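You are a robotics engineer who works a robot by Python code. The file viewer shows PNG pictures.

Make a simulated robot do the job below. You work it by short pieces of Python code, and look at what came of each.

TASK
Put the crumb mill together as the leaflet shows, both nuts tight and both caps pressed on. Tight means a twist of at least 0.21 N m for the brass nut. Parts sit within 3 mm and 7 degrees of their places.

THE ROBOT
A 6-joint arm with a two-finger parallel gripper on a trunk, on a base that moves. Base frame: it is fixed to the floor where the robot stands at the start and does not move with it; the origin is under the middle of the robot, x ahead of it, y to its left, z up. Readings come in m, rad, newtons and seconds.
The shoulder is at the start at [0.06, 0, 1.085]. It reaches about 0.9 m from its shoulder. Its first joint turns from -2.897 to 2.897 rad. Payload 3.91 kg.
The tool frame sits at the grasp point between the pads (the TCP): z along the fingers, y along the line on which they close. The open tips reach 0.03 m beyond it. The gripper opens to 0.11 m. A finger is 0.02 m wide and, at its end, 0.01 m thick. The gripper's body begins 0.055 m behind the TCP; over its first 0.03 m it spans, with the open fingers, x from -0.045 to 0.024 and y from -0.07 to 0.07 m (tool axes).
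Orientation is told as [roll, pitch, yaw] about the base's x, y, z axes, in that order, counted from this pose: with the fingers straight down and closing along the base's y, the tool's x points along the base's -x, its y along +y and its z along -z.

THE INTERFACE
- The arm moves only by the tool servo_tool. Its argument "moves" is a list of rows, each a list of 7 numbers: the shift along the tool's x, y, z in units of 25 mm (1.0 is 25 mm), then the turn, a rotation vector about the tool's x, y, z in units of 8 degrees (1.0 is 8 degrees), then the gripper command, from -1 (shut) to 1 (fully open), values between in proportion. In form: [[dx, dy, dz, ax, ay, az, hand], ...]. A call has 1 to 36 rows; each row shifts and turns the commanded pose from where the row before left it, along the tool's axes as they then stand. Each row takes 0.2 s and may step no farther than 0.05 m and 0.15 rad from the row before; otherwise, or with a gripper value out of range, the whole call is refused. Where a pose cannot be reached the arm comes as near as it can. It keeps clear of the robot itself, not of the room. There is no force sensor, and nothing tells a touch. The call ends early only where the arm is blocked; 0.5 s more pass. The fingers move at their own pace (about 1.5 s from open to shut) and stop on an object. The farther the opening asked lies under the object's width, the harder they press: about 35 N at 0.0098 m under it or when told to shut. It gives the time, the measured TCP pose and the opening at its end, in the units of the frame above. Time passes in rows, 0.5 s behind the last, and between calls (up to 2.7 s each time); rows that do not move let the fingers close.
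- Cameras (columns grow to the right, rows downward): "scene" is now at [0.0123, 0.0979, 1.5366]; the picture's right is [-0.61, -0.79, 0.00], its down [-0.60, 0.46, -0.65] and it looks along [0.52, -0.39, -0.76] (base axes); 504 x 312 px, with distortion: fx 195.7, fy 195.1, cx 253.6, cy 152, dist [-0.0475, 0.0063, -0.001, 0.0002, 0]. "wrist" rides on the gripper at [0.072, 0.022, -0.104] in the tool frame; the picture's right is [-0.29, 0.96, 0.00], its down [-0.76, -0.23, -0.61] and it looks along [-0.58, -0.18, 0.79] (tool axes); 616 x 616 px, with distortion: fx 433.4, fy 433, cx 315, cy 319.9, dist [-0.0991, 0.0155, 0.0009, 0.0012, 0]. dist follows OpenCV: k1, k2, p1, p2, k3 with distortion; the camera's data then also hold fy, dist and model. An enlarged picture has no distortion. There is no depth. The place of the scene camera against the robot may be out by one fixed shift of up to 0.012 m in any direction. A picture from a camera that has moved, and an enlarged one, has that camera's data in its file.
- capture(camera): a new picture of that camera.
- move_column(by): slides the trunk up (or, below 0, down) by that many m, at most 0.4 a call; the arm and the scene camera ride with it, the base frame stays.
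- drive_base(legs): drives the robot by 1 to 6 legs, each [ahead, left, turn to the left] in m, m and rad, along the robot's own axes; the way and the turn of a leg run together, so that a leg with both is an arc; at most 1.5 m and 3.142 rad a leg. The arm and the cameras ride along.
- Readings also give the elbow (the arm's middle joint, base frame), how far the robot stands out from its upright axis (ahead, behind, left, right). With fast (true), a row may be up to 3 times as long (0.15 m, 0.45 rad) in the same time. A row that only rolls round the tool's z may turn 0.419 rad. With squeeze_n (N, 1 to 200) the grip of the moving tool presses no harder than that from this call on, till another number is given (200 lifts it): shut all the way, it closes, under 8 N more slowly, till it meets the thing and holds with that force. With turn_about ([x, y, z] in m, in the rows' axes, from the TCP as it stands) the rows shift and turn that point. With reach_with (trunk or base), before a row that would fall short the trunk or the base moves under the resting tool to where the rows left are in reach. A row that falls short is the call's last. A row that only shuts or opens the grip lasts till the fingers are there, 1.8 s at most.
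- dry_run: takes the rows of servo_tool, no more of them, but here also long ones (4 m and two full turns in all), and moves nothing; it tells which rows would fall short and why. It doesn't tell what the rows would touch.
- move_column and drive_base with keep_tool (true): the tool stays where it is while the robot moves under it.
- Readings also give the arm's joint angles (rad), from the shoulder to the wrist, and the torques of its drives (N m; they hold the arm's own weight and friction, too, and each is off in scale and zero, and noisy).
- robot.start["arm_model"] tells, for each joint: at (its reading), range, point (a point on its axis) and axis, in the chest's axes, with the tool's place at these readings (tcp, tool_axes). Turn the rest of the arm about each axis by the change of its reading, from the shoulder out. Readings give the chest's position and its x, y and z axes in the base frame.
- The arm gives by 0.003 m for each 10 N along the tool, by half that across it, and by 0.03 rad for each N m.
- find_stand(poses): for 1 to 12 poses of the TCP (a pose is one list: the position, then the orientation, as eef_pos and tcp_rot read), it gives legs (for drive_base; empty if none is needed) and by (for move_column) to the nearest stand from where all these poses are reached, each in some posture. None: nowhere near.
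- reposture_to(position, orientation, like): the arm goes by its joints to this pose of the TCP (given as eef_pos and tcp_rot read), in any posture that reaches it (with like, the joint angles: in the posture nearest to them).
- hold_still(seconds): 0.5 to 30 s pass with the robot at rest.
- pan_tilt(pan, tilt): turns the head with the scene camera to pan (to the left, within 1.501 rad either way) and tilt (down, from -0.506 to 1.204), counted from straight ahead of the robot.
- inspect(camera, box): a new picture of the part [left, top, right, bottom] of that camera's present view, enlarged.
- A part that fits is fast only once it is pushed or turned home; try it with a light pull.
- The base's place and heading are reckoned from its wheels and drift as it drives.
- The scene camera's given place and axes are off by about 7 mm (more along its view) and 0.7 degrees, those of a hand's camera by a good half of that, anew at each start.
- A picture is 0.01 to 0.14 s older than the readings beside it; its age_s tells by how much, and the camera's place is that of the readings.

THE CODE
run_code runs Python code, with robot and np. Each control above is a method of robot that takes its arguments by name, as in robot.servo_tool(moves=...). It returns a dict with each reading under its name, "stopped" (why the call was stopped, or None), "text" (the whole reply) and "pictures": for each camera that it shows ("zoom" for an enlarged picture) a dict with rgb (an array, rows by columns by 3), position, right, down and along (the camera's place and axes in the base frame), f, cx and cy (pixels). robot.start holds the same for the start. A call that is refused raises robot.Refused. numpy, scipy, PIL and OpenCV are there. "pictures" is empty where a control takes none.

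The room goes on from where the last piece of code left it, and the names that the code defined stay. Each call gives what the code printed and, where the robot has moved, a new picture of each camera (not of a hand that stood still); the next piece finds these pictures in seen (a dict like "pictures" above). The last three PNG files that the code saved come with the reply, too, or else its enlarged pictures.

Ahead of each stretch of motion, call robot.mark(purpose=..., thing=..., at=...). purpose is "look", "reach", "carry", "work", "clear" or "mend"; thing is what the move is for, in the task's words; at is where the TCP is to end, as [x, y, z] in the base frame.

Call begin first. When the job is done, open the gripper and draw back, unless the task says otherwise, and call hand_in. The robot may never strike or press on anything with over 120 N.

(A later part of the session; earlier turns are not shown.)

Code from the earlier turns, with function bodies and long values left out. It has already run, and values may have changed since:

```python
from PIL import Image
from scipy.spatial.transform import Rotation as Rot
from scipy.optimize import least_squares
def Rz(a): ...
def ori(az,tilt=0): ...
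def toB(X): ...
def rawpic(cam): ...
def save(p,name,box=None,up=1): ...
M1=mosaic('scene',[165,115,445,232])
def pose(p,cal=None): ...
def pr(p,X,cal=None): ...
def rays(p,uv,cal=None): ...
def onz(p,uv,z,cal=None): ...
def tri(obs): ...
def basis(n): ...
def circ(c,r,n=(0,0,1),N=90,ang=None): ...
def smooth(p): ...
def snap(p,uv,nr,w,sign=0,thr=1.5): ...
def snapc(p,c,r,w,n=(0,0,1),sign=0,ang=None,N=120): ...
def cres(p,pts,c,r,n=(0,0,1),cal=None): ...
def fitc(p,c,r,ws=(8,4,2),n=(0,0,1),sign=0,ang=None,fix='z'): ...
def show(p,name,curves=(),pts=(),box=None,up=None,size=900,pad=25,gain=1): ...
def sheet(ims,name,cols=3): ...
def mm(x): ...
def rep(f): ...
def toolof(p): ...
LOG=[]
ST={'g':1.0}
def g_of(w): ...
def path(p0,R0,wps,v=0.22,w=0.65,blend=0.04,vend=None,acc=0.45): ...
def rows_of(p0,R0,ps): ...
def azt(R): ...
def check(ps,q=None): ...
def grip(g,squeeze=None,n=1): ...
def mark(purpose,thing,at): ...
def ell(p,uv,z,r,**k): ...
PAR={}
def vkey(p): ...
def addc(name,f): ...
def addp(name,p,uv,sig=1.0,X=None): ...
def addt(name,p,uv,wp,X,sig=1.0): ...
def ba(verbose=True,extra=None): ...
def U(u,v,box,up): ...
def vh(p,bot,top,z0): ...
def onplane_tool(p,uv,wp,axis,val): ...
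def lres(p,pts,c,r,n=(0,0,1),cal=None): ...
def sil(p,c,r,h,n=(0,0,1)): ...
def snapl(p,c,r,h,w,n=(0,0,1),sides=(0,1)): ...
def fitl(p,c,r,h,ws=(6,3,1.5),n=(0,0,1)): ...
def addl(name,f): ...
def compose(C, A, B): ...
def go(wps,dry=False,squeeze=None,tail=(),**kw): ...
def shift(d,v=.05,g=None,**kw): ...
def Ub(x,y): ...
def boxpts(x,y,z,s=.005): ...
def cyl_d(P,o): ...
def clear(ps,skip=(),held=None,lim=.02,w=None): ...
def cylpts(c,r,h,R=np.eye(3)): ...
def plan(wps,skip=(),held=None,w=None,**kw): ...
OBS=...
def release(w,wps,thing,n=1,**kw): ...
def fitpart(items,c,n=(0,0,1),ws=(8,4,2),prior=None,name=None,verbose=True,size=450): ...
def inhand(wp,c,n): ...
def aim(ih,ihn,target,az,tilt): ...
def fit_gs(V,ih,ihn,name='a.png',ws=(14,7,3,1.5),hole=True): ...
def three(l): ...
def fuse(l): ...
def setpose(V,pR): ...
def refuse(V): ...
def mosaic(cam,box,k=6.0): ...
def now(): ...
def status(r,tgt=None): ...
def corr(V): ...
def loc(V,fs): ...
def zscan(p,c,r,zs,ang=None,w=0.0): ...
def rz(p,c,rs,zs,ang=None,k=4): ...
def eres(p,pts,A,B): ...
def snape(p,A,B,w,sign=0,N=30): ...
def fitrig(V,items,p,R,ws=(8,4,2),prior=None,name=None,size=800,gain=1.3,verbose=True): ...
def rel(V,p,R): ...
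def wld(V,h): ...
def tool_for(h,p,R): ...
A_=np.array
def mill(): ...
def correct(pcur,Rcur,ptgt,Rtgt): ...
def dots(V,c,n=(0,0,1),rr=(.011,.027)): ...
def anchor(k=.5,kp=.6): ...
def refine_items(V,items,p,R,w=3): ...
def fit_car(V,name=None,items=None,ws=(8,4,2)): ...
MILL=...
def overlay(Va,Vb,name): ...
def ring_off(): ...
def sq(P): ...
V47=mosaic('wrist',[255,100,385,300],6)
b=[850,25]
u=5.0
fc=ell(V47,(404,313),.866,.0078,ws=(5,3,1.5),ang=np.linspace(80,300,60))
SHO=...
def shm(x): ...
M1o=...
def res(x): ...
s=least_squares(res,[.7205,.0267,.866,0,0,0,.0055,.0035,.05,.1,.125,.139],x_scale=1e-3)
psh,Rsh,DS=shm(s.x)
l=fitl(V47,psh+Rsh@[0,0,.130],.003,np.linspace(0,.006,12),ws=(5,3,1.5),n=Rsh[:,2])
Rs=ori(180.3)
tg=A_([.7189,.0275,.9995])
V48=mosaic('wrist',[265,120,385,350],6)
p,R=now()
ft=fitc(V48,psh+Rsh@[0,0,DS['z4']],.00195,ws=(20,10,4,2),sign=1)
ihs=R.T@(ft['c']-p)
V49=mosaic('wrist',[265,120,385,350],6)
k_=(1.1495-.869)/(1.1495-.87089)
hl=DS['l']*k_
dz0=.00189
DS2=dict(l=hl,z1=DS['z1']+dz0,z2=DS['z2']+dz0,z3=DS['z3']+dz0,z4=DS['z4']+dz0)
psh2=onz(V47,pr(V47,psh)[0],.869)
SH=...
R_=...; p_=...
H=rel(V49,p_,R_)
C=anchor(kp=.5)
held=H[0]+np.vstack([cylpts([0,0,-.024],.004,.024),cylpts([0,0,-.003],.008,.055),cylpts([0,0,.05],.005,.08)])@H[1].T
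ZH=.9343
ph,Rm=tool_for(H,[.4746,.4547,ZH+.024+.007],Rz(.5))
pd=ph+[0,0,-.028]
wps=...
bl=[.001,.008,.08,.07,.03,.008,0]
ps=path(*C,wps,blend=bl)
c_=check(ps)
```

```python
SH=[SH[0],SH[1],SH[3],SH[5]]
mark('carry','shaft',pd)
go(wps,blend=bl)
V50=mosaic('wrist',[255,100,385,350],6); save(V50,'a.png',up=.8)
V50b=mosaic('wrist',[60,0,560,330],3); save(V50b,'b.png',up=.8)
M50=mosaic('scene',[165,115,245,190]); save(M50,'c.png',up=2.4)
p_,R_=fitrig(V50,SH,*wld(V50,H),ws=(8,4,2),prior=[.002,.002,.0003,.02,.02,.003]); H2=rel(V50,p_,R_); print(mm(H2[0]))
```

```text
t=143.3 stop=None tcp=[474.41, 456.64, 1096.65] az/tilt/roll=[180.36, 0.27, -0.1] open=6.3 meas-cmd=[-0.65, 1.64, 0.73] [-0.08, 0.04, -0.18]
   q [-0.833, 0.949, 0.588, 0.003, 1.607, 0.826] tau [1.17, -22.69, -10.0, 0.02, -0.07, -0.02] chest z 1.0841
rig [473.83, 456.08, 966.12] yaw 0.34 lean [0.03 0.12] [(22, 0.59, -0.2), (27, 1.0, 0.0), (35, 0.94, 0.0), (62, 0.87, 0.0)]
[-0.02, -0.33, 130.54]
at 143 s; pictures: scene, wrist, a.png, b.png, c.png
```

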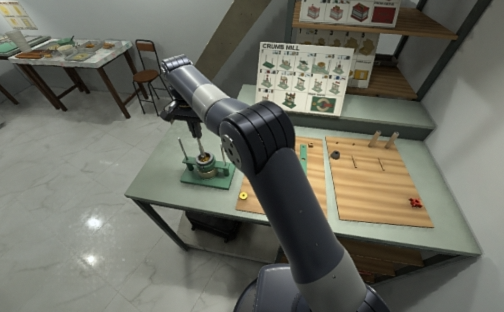

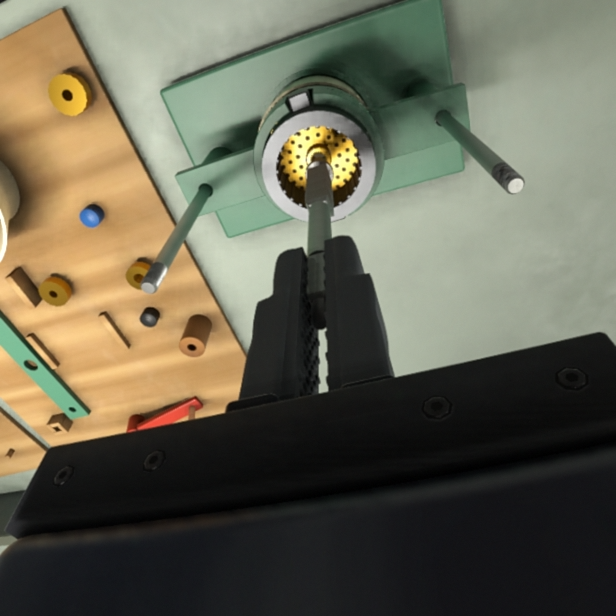

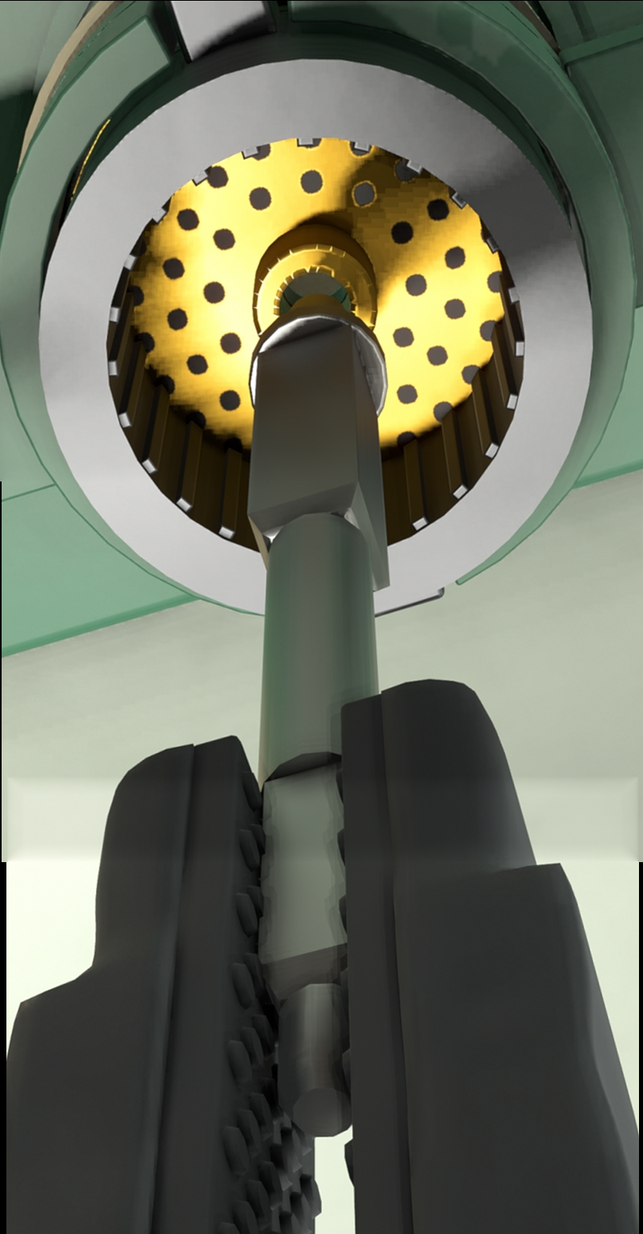

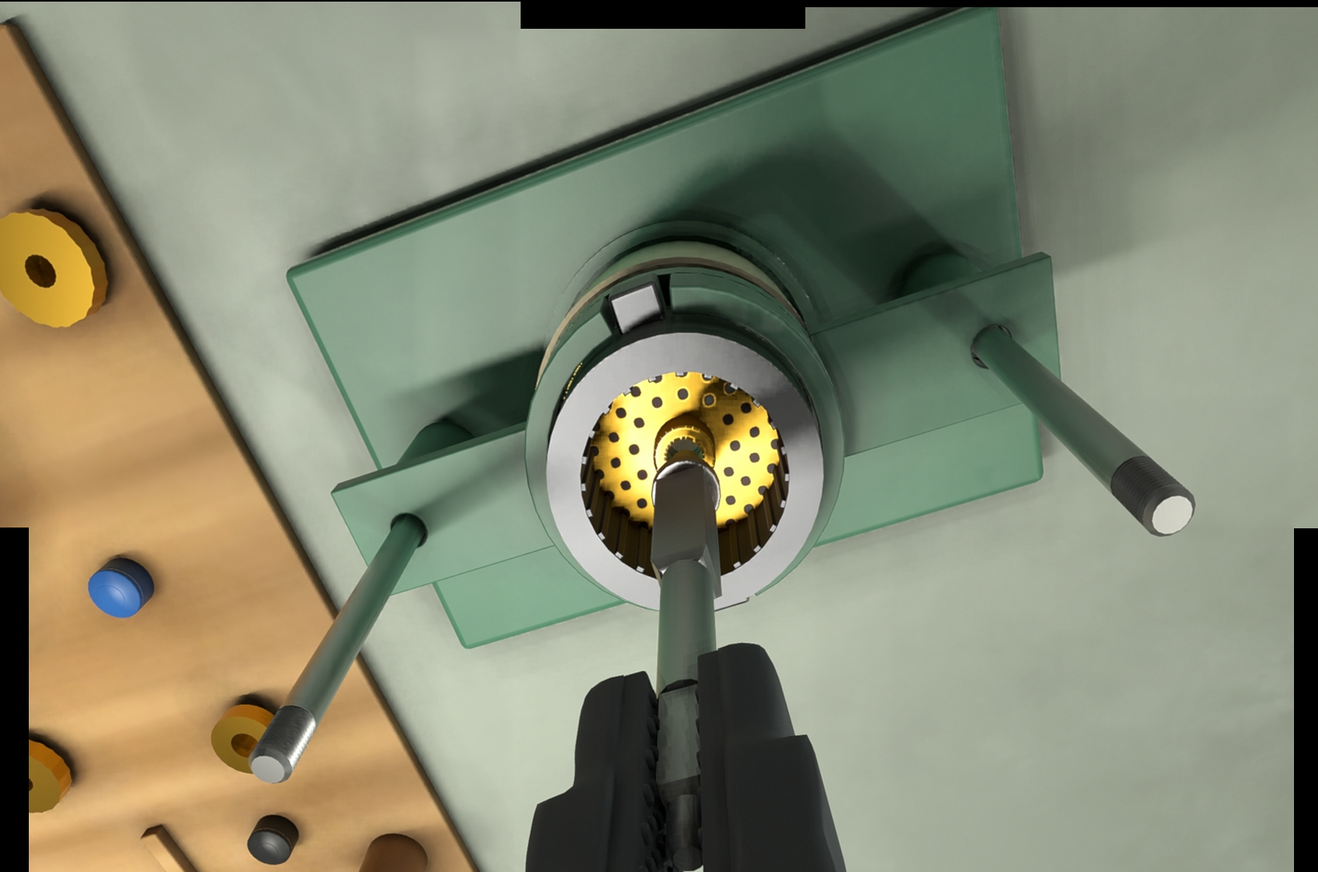

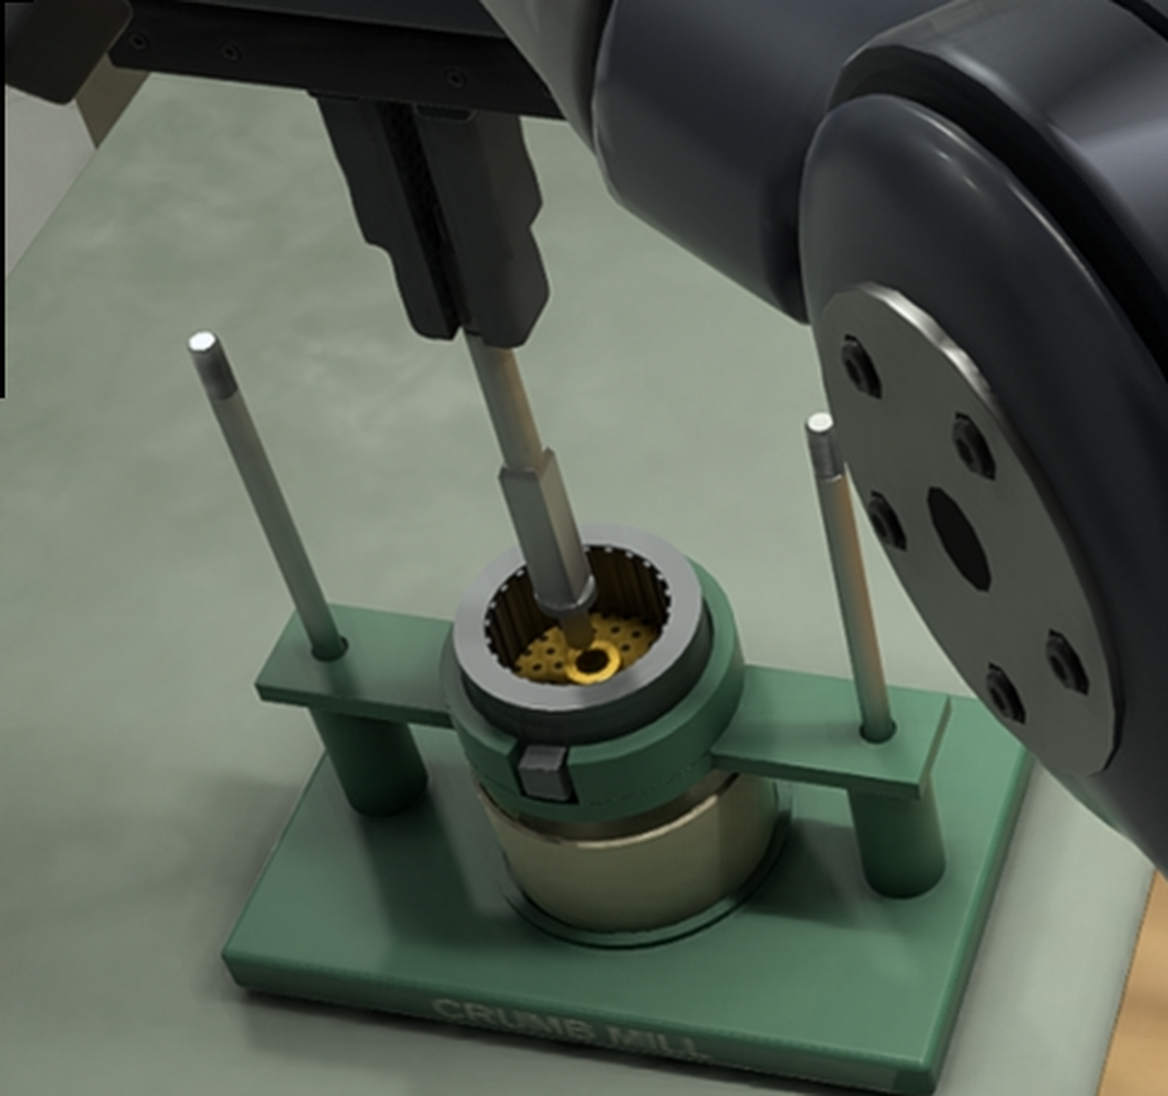

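```python
print(V50['rgb'].shape,V50b['rgb'].shape,M50['rgb'].shape)
print(H); print(SH); print(PAR); print(OBS.keys()); print(MILL)
def _s(V,n):
    up=min(1,1400/max(V['rgb'].shape[:2])); save(V,n,up=up); print(n,up)
_s(V50,'a.png');_s(V50b,'b.png');_s(M50,'c.png')
```

```text
(1543, 804, 3) (1091, 1648, 3) (457, 487, 3)
(array([-0.00003811, -0.0002446 ,  0.13062283]), array([[-0.9999924 , -0.00068303,  0.00383936],
       [-0.00068469,  0.99999967, -0.00043194],
       [-0.00383907, -0.00043457, -0.99999254]]))
[('c', array([0., 0., 0.]), 0.0078, 0, array([ 85.        ,  88.63636364,  92.27272727,  95.90909091,  99.54545455, 103.18181818, 106.81818182, 110.45454545, 114.09090909, 117.72727273, 121.36363636, 125.        , 148.        ,
       151.36842105, 154.73684211, 158.10526316, 161.47368421, 164.84210526, 168.21052632, 171.57894737, 174.94736842, 178.31578947, 181.68421053, 185.05263158, 188.42105263, 191.78947368,
       195.15789474, 198.52631579, 201.89473684, 205.26315789, 208.63157895, 212.        , 232.        , 235.28571429, 238.57142857, 241.85714286, 245.14285714, 248.42857143, 251.71428571,
       255.        ]), 1), ('e', array([-0.00532235, -0.004     ,  0.        ]), array([-0.00532235,  0.004     ,  0.        ]), 0), ('l', array([0.   , 0.   , 0.058]), 0.00495, array([0.        , 0.00147368, 0.00294737, 0.00442105, 0.00589474, 0.00736842, 0.00884211, 0.01031579, 0.01178947, 0.01326316, 0.01473684, 0.01621053, 0.01768421, 0.01915789, 0.02063158, 0.02210526,
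       0.02357895, 0.02505263, 0.02652632, 0.028     ]), (0, 1)), ('c', array([0.        , 0.        , 0.13584096]), 0.00195, 0, None, 1)]
{'cupO': array([ 0.51200557, -0.26159287,  0.89153556,  0.04106352]), 'ringO': array([ 0.54405996, -0.12823142,  0.87443709,  0.03303626]), 'red': array([ 0.47841648, -0.37205656,  0.8673708 ,  0.01196062]), 'sieve': array([ 0.41471653, -0.1637087 ,  0.84817329,  0.03312206]), 'cupI': array([ 0.51197652, -0.26162785,  0.89155887,  0.03845151]), 'fRa': array([0.00989907, 0.05525964, 0.02988797]), 'fRb': array([-0.01040262,  0.05533139,  0.02966196]), 'fLa': array([ 0.00977709, -0.05502728,  0.02994318]), 'fLb': array([-0.00980973, -0.05517128,  0.03009652]), 'c1': array([ 0.36858217, -0.07921403,  0.84321963]), 'c2': array([ 0.39378343, -0.41921024,  0.84322149]), 'rodR': array([0.47556008, 0.37485871, 0.00394184]), 'rodL': array([0.47403864, 0.53492507, 0.0039356 ]), 'seat': array([0.47486066, 0.45493392, 0.86091638, 0.04040909]), 'gs1h': array([ 0.76031225, -0.10090364,  0.90154247,  0.00447194]), 'gs2h': array([ 0.76627442, -0.18087761,  0.9015334 ,  0.00447554]), 'cupM': array([0.4749616 , 0.45429065, 0.90427638, 0.0384513 ]), 'ss1f': array([ 0.77221218, -0.2609884 ,  0.84541819,  0.0100035 ]), 'tipL': array([0.47405464, 0.5349135 , 1.04337733, 0.00290246]), 'tipR': array([0.4755701 , 0.37485267, 1.04337865, 0.00294913]), 'woodh': array([0.62788603, 0.27887353, 0.88381012, 0.00447645]), 'carR': array([ 0.66447439, -0.30806689,  0.862241  ,  0.0050288 ]), 'carL': array([ 0.65268201, -0.14852398,  0.86221974,  0.00482771]), 'carH': array([ 0.65858631, -0.22827704,  0.86243598,  0.004373  ])}
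dict_keys(['table', 'step', 'plate', 'rodR', 'rodL', 'cup', 'ss1', 'ss2', 'cone', 'hopper', 'wood', 'crank', 'crankpin', 'red', 'blue', 'black', 'nutA', 'nutB', 'bush', 'gsL', 'gsR', 'carM', 'ringM', 'block'])
[('e', array([-0.0157872, -0.094    ,  0.       ]), array([-0.0157872, -0.04     ,  0.       ]), 0), ('e', array([-0.014     , -0.09586197,  0.        ]), array([ 0.014     , -0.09586197,  0.        ]), 0), ('c', array([0.    , 0.    , 0.0176]), 0.03985, 0, array([200.        , 202.29166667, 204.58333333, 206.875     , 209.16666667, 211.45833333, 213.75      , 216.04166667, 218.33333333, 220.625     , 222.91666667, 225.20833333, 227.5       ,
       229.79166667, 232.08333333, 234.375     , 236.66666667, 238.95833333, 241.25      , 243.54166667, 245.83333333, 248.125     , 250.41666667, 252.70833333, 255.        , 285.        ,
       286.66666667, 288.33333333, 290.        , 291.66666667, 293.33333333, 295.        , 296.66666667, 298.33333333, 300.        ])), ('c', array([ 0.  , -0.08,  0.  ]), 0.005, 0, array([ 70.        ,  74.87179487,  79.74358974,  84.61538462,  89.48717949,  94.35897436,  99.23076923, 104.1025641 , 108.97435897, 113.84615385, 118.71794872, 123.58974359, 128.46153846,
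       133.33333333, 138.20512821, 143.07692308, 147.94871795, 152.82051282, 157.69230769, 162.56410256, 167.43589744, 172.30769231, 177.17948718, 182.05128205, 186.92307692, 191.79487179,
       196.66666667, 201.53846154, 206.41025641, 211.28205128, 216.15384615, 221.02564103, 225.8974359 , 230.76923077, 235.64102564, 240.51282051, 245.38461538, 250.25641026, 255.12820513,
       260.        ]), 1), ('l', array([ 0.00031441, -0.07994514, -0.00016185]), 0.00392, array([0.005     , 0.00655172, 0.00810345, 0.00965517, 0.0112069 , 0.01275862, 0.01431034, 0.01586207, 0.01741379, 0.01896552, 0.02051724, 0.02206897, 0.02362069, 0.02517241, 0.02672414, 0.02827586,
       0.02982759, 0.03137931, 0.03293103, 0.03448276, 0.03603448, 0.03758621, 0.03913793, 0.04068966, 0.04224138, 0.0437931 , 0.04534483, 0.04689655, 0.04844828, 0.05      ]), (0, 1))]
a.png 0.9073233959818535
b.png 0.8495145631067961
c.png 1
at 143 s; pictures: a.png, b.png, c.png
```

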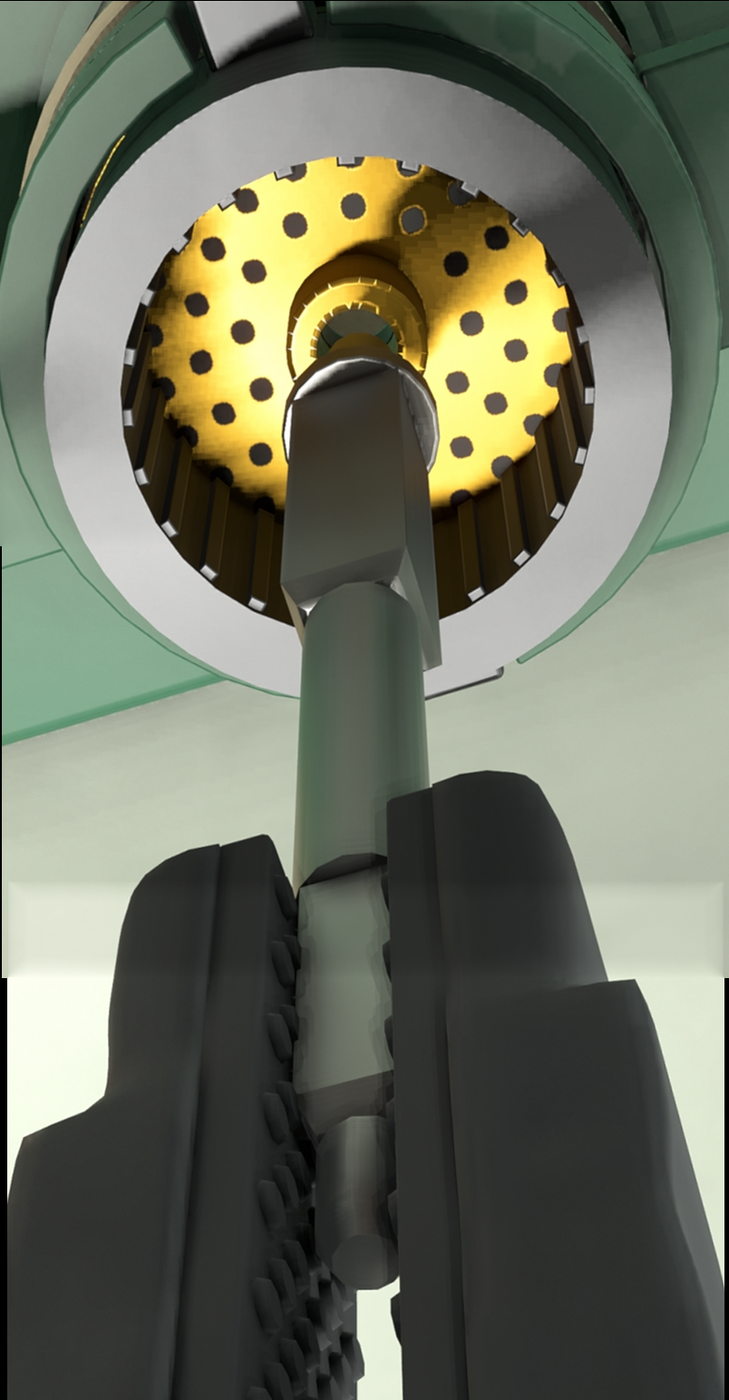

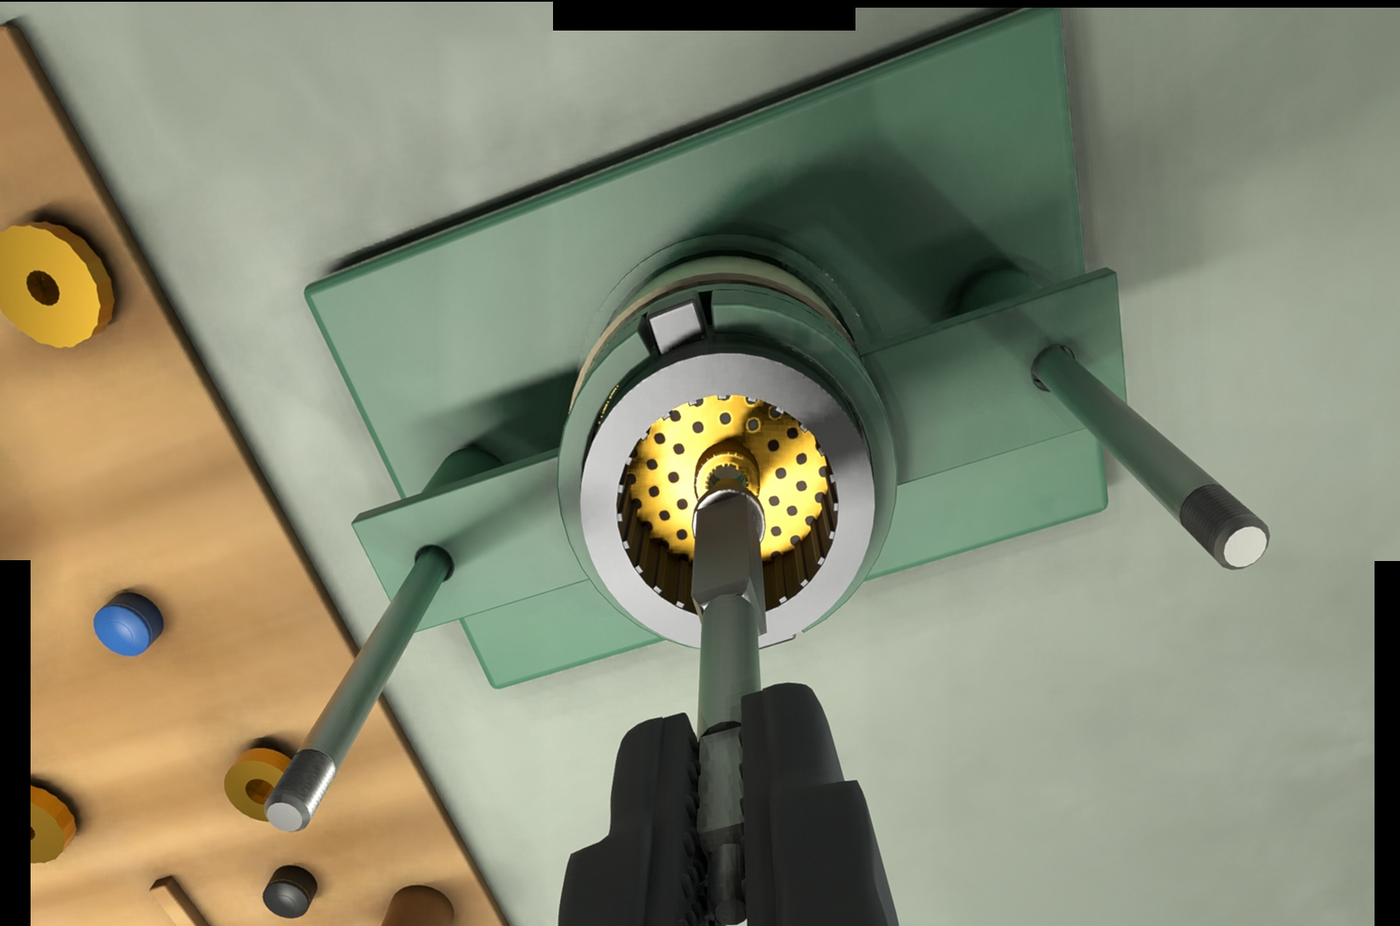

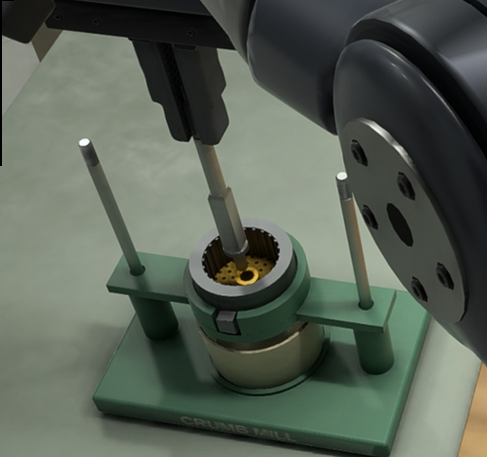

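```python
c=A_([.4746,.4547,.9343])
fh=fitc(V50,c,.0046,ws=(10,6,3),ang=np.linspace(100,260,40))
print({k:(v if k in('c','r','rms') else type(v)) for k,v in fh.items()})
fo=fitc(V50,c,.009,ws=(14,8,3),ang=np.linspace(80,280,50))
print(mm(fo['c']),fo['r'])
fr=fitc(V50,A_([.4746,.4547,.9538]),.03305,ws=(14,8,3),ang=np.r_[np.linspace(40,100,25),np.linspace(130,300,60)])
print(mm(fr['c']),fr['r'])
show(V50,'a.png',curves=[circ(fh['c'],fh['r']),circ(fo['c'],fo['r']),circ(A_([.47383,.45608,.96612]),.0078)],box=(270,240,540,560),size=900)
ftL=fitc(V50b,PAR['tipL'][:3],PAR['tipL'][3],ws=(8,4,2)); ftR=fitc(V50b,PAR['tipR'][:3],PAR['tipR'][3],ws=(8,4,2))
print(mm(ftL['c']),ftL['r'],mm(ftR['c']),ftR['r'])
fL=fitl(V50b,np.r_[PAR['rodL'][:2],.93],.00394,np.linspace(0,.085,30)); fR=fitl(V50b,np.r_[PAR['rodR'][:2],.93],.00394,np.linspace(0,.085,30))
print(mm(fL['c']),mm(fR['c']))
loc(V50b,[('rodL',fL),('rodR',fR),('tipL',ftL),('tipR',ftR)])
```

```text
{'p': <class 'dict'>, 'c': array([0.47385186, 0.45545002, 0.9343    ]), 'r': np.float64(0.004199044250739041), 'n': <class 'numpy.ndarray'>, 'pts': <class 'numpy.ndarray'>, 'frac': <class 'numpy.float64'>, 'rms': np.float64(0.6030832852237)}
[475.97, 454.47, 934.3] 0.00935358482153818
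[475.17, 455.42, 953.8] 0.03302637329603931
[473.76, 535.19, 1043.38] 0.002990215339131195 [475.4, 374.99, 1043.38] 0.002980593784857363
[473.81, 535.23, 930.0] [475.7, 374.96, 930.0]
view shift [0.32, -0.2, -0.13] rms 0.2
at 143 s; pictures: a.png
```

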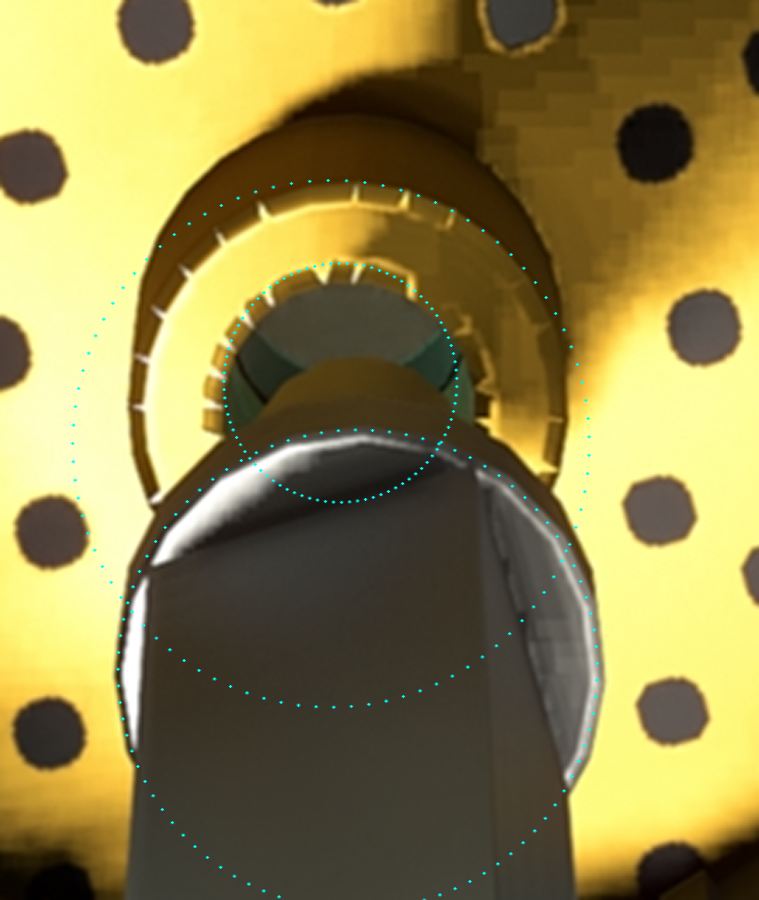

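```python
def cfit(P):
    P=A_(P); A=np.c_[2*P[:,:2],np.ones(len(P))]; s=np.linalg.lstsq(A,(P[:,:2]**2).sum(1),rcond=None)[0]; r=np.sqrt(s[2]+s[0]**2+s[1]**2)
    return np.r_[s[:2],P[:,2].mean()],r,np.std(np.linalg.norm(P[:,:2]-s[:2],axis=1))
def pick(V,pts,z,box=(0,0),up=1):
    P=[onz(V,A_(box[:2])+(A_(u)+.5)/up-.5,z) for u in pts]; c,r,e=cfit(P); print(mm(c),round(r*1000,2),round(e*1000,2)); return c,r
o=[(148,405),(152,360),(165,318),(192,275),(222,243),(266,216),(355,198),(405,205),(450,228),(540,325),(552,420),(545,470),(160,495)]
h=[(204,410),(207,375),(217,340),(238,308),(262,283),(325,262),(362,262),(415,275),(468,322),(490,385),(492,420)]
co,ro=pick(V50,o,.9343,(270,240),2.8125); ch,rh=pick(V50,h,.9343,(270,240),2.8125)
pS,RS=wld(V50,H); print(mm(pS))
show(V50,'a.png',curves=[circ(co,ro),circ(ch,rh),circ(pS,.0078),circ(pS+[0,0,-.023],.003),circ(pS+[0,0,-.022],.004)],box=(270,240,540,560),size=900)
M=M50
show(M,'b.png',curves=[circ(ch,rh),circ(co,ro),circ(pS,.0078),circ(pS+[0,0,-.023],.003),circ(pS+[0,0,-.022],.004),circ(fr['c'],.03305)],box=(190,210,300,320),size=900)
```

```text
[474.89, 455.5, 934.3] 7.39 0.06
[474.76, 455.46, 934.3] 5.22 0.06
[473.85, 456.17, 966.03]
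at 143 s; pictures: a.png, b.png
```

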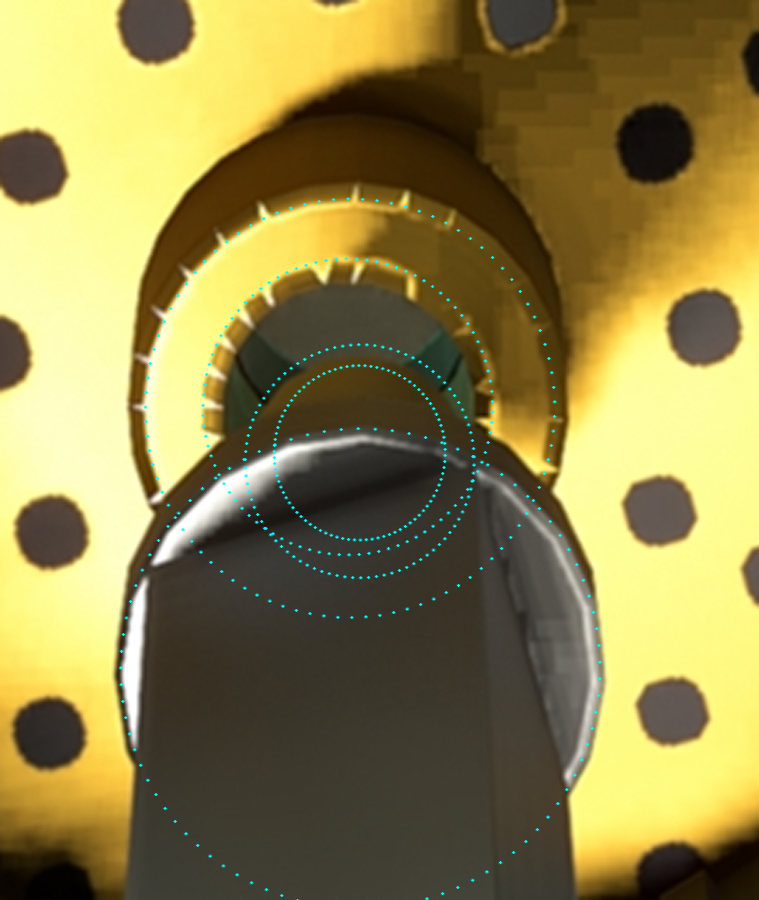

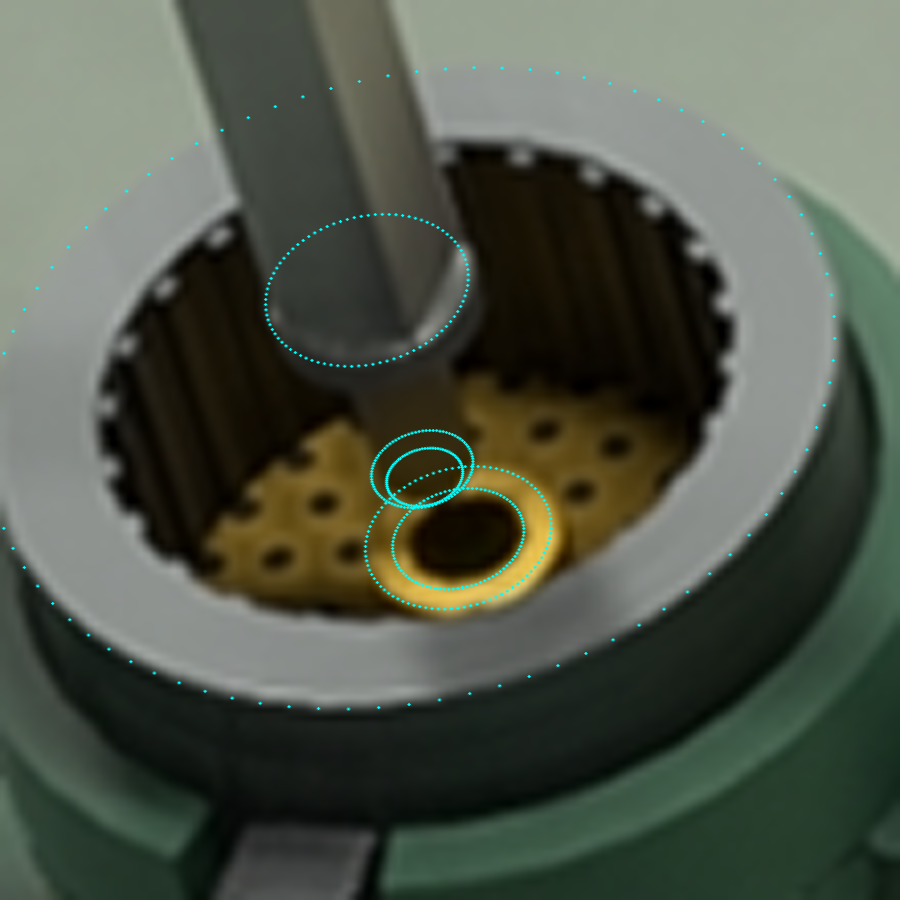

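```python
C=ST['C']; print(mm(C[0]),mm(now()[0]))
d=A_([.00085,-.0008,0])
mark('carry','shaft',C[0]+d+[0,0,-.0275])
r=go([(C[0]+d+[0,0,-.004],C[1],None,.02),(C[0]+d+[0,0,-.0275],C[1],None,.025)],blend=.002)
V51=mosaic('wrist',(240,130,390,430),6); M51=mosaic('scene',(100,80,200,190),6) if False else None
```

```text
[475.06, 455.01, 1095.92] [474.41, 456.64, 1096.65]
t=145.0 stop=None tcp=[475.44, 454.61, 1068.43] az/tilt/roll=[180.37, 0.23, -0.11] open=6.3 meas-cmd=[-0.47, 0.4, 0.01] [-0.08, 0.01, -0.17]
   q [-0.829, 0.955, 0.66, 0.003, 1.529, 0.822] tau [0.78, -21.76, -10.14, -0.01, 0.02, 0.02] chest z 1.0841
at 145 s; pictures: scene, wrist, 678_zoom.png, 679_zoom.png, 680_zoom.png
```

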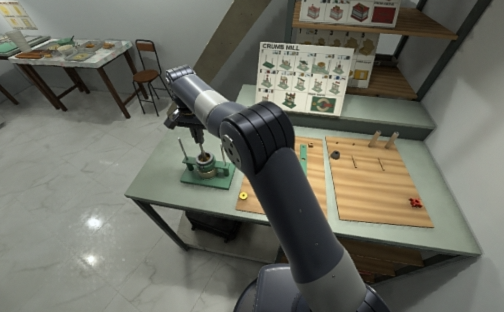

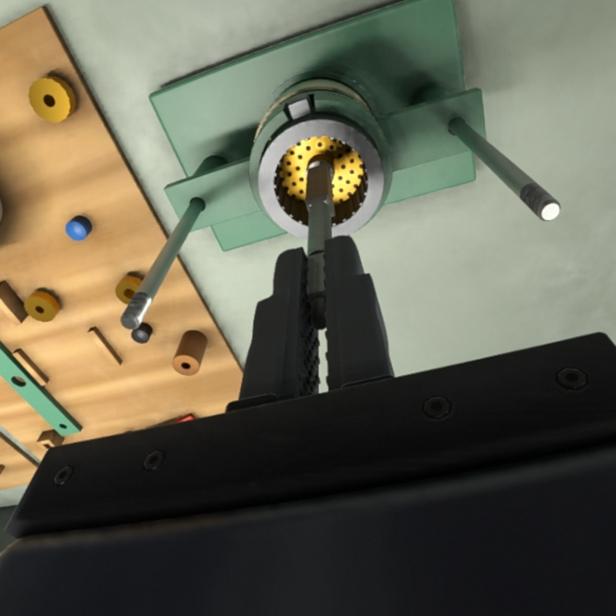

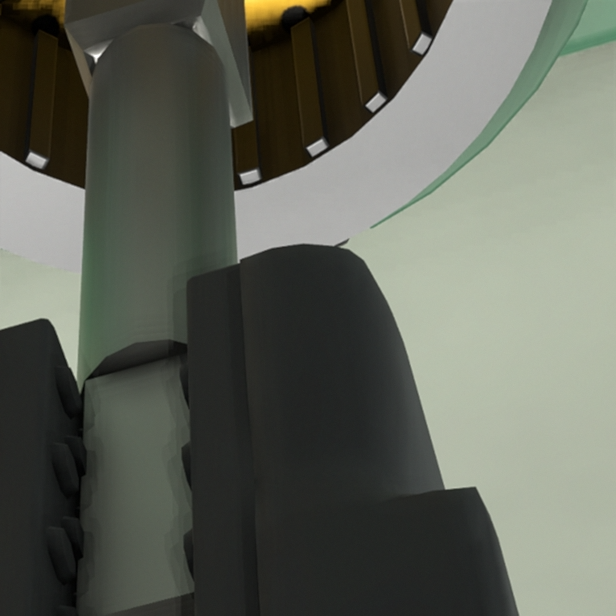

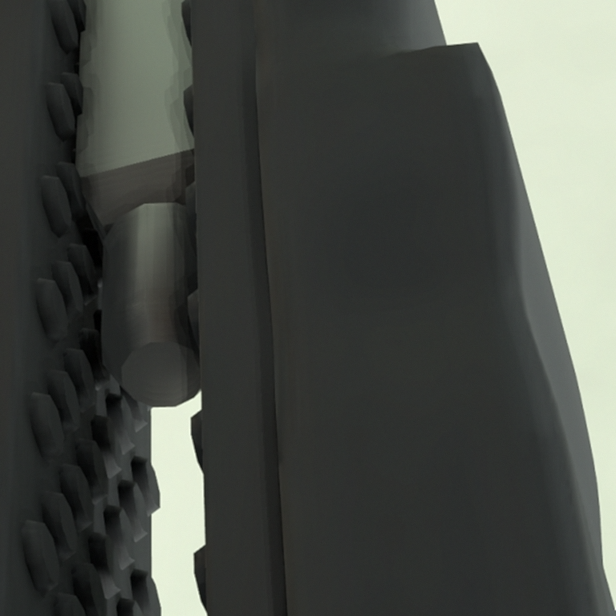

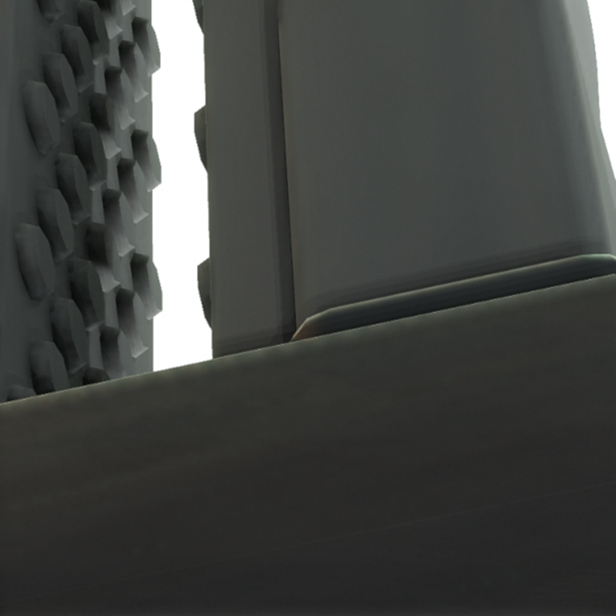

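```python
p,R=wld(V51,H); out=fitrig(V51,SH,p,R,ws=(6,3,2),name='a.png')
print(type(out)); 
H51=rel(V51,out[0],out[1]); print(mm(H51[0]),mm(H[0]))
M51=mosaic('scene',(165,125,245,200),6); save(M51,'b.png',up=2)
```

```text
rig [474.49, 454.51, 939.38] yaw 0.54 lean [-0.29  0.05] [(25, 0.76, -0.1), (27, 1.0, -0.0), (40, 0.72, -0.0), (63, 0.89, -0.1)]
<class 'tuple'>
[0.42, 0.14, 129.05] [-0.04, -0.24, 130.62]
at 145 s; pictures: a.png, b.png
```

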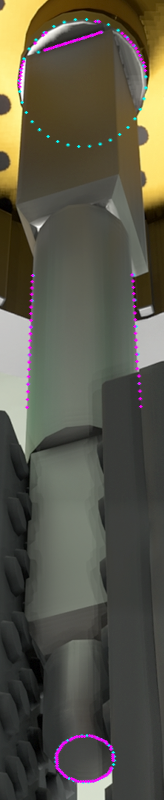

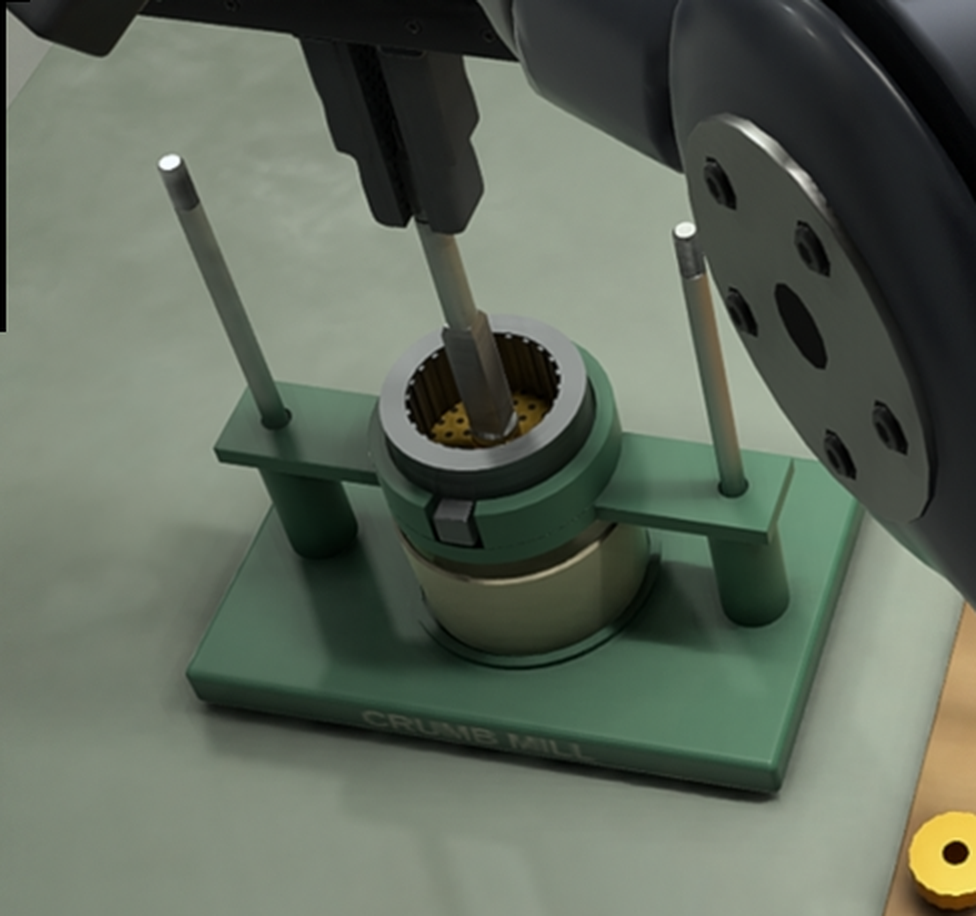

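```python
overlay(V50,V51,'a.png')
im=Image.open('a.png'); print(im.size)
save(V51,'b.png',box=(300,0,700,420),up=2.5)
print(LOG[-2][1],LOG[-1][1])
```

```text
(922, 1836)
[0.47406662 0.45511676 1.09706088] [0.47519511 0.45422738 1.06867671]
at 145 s; pictures: a.png, b.png
```

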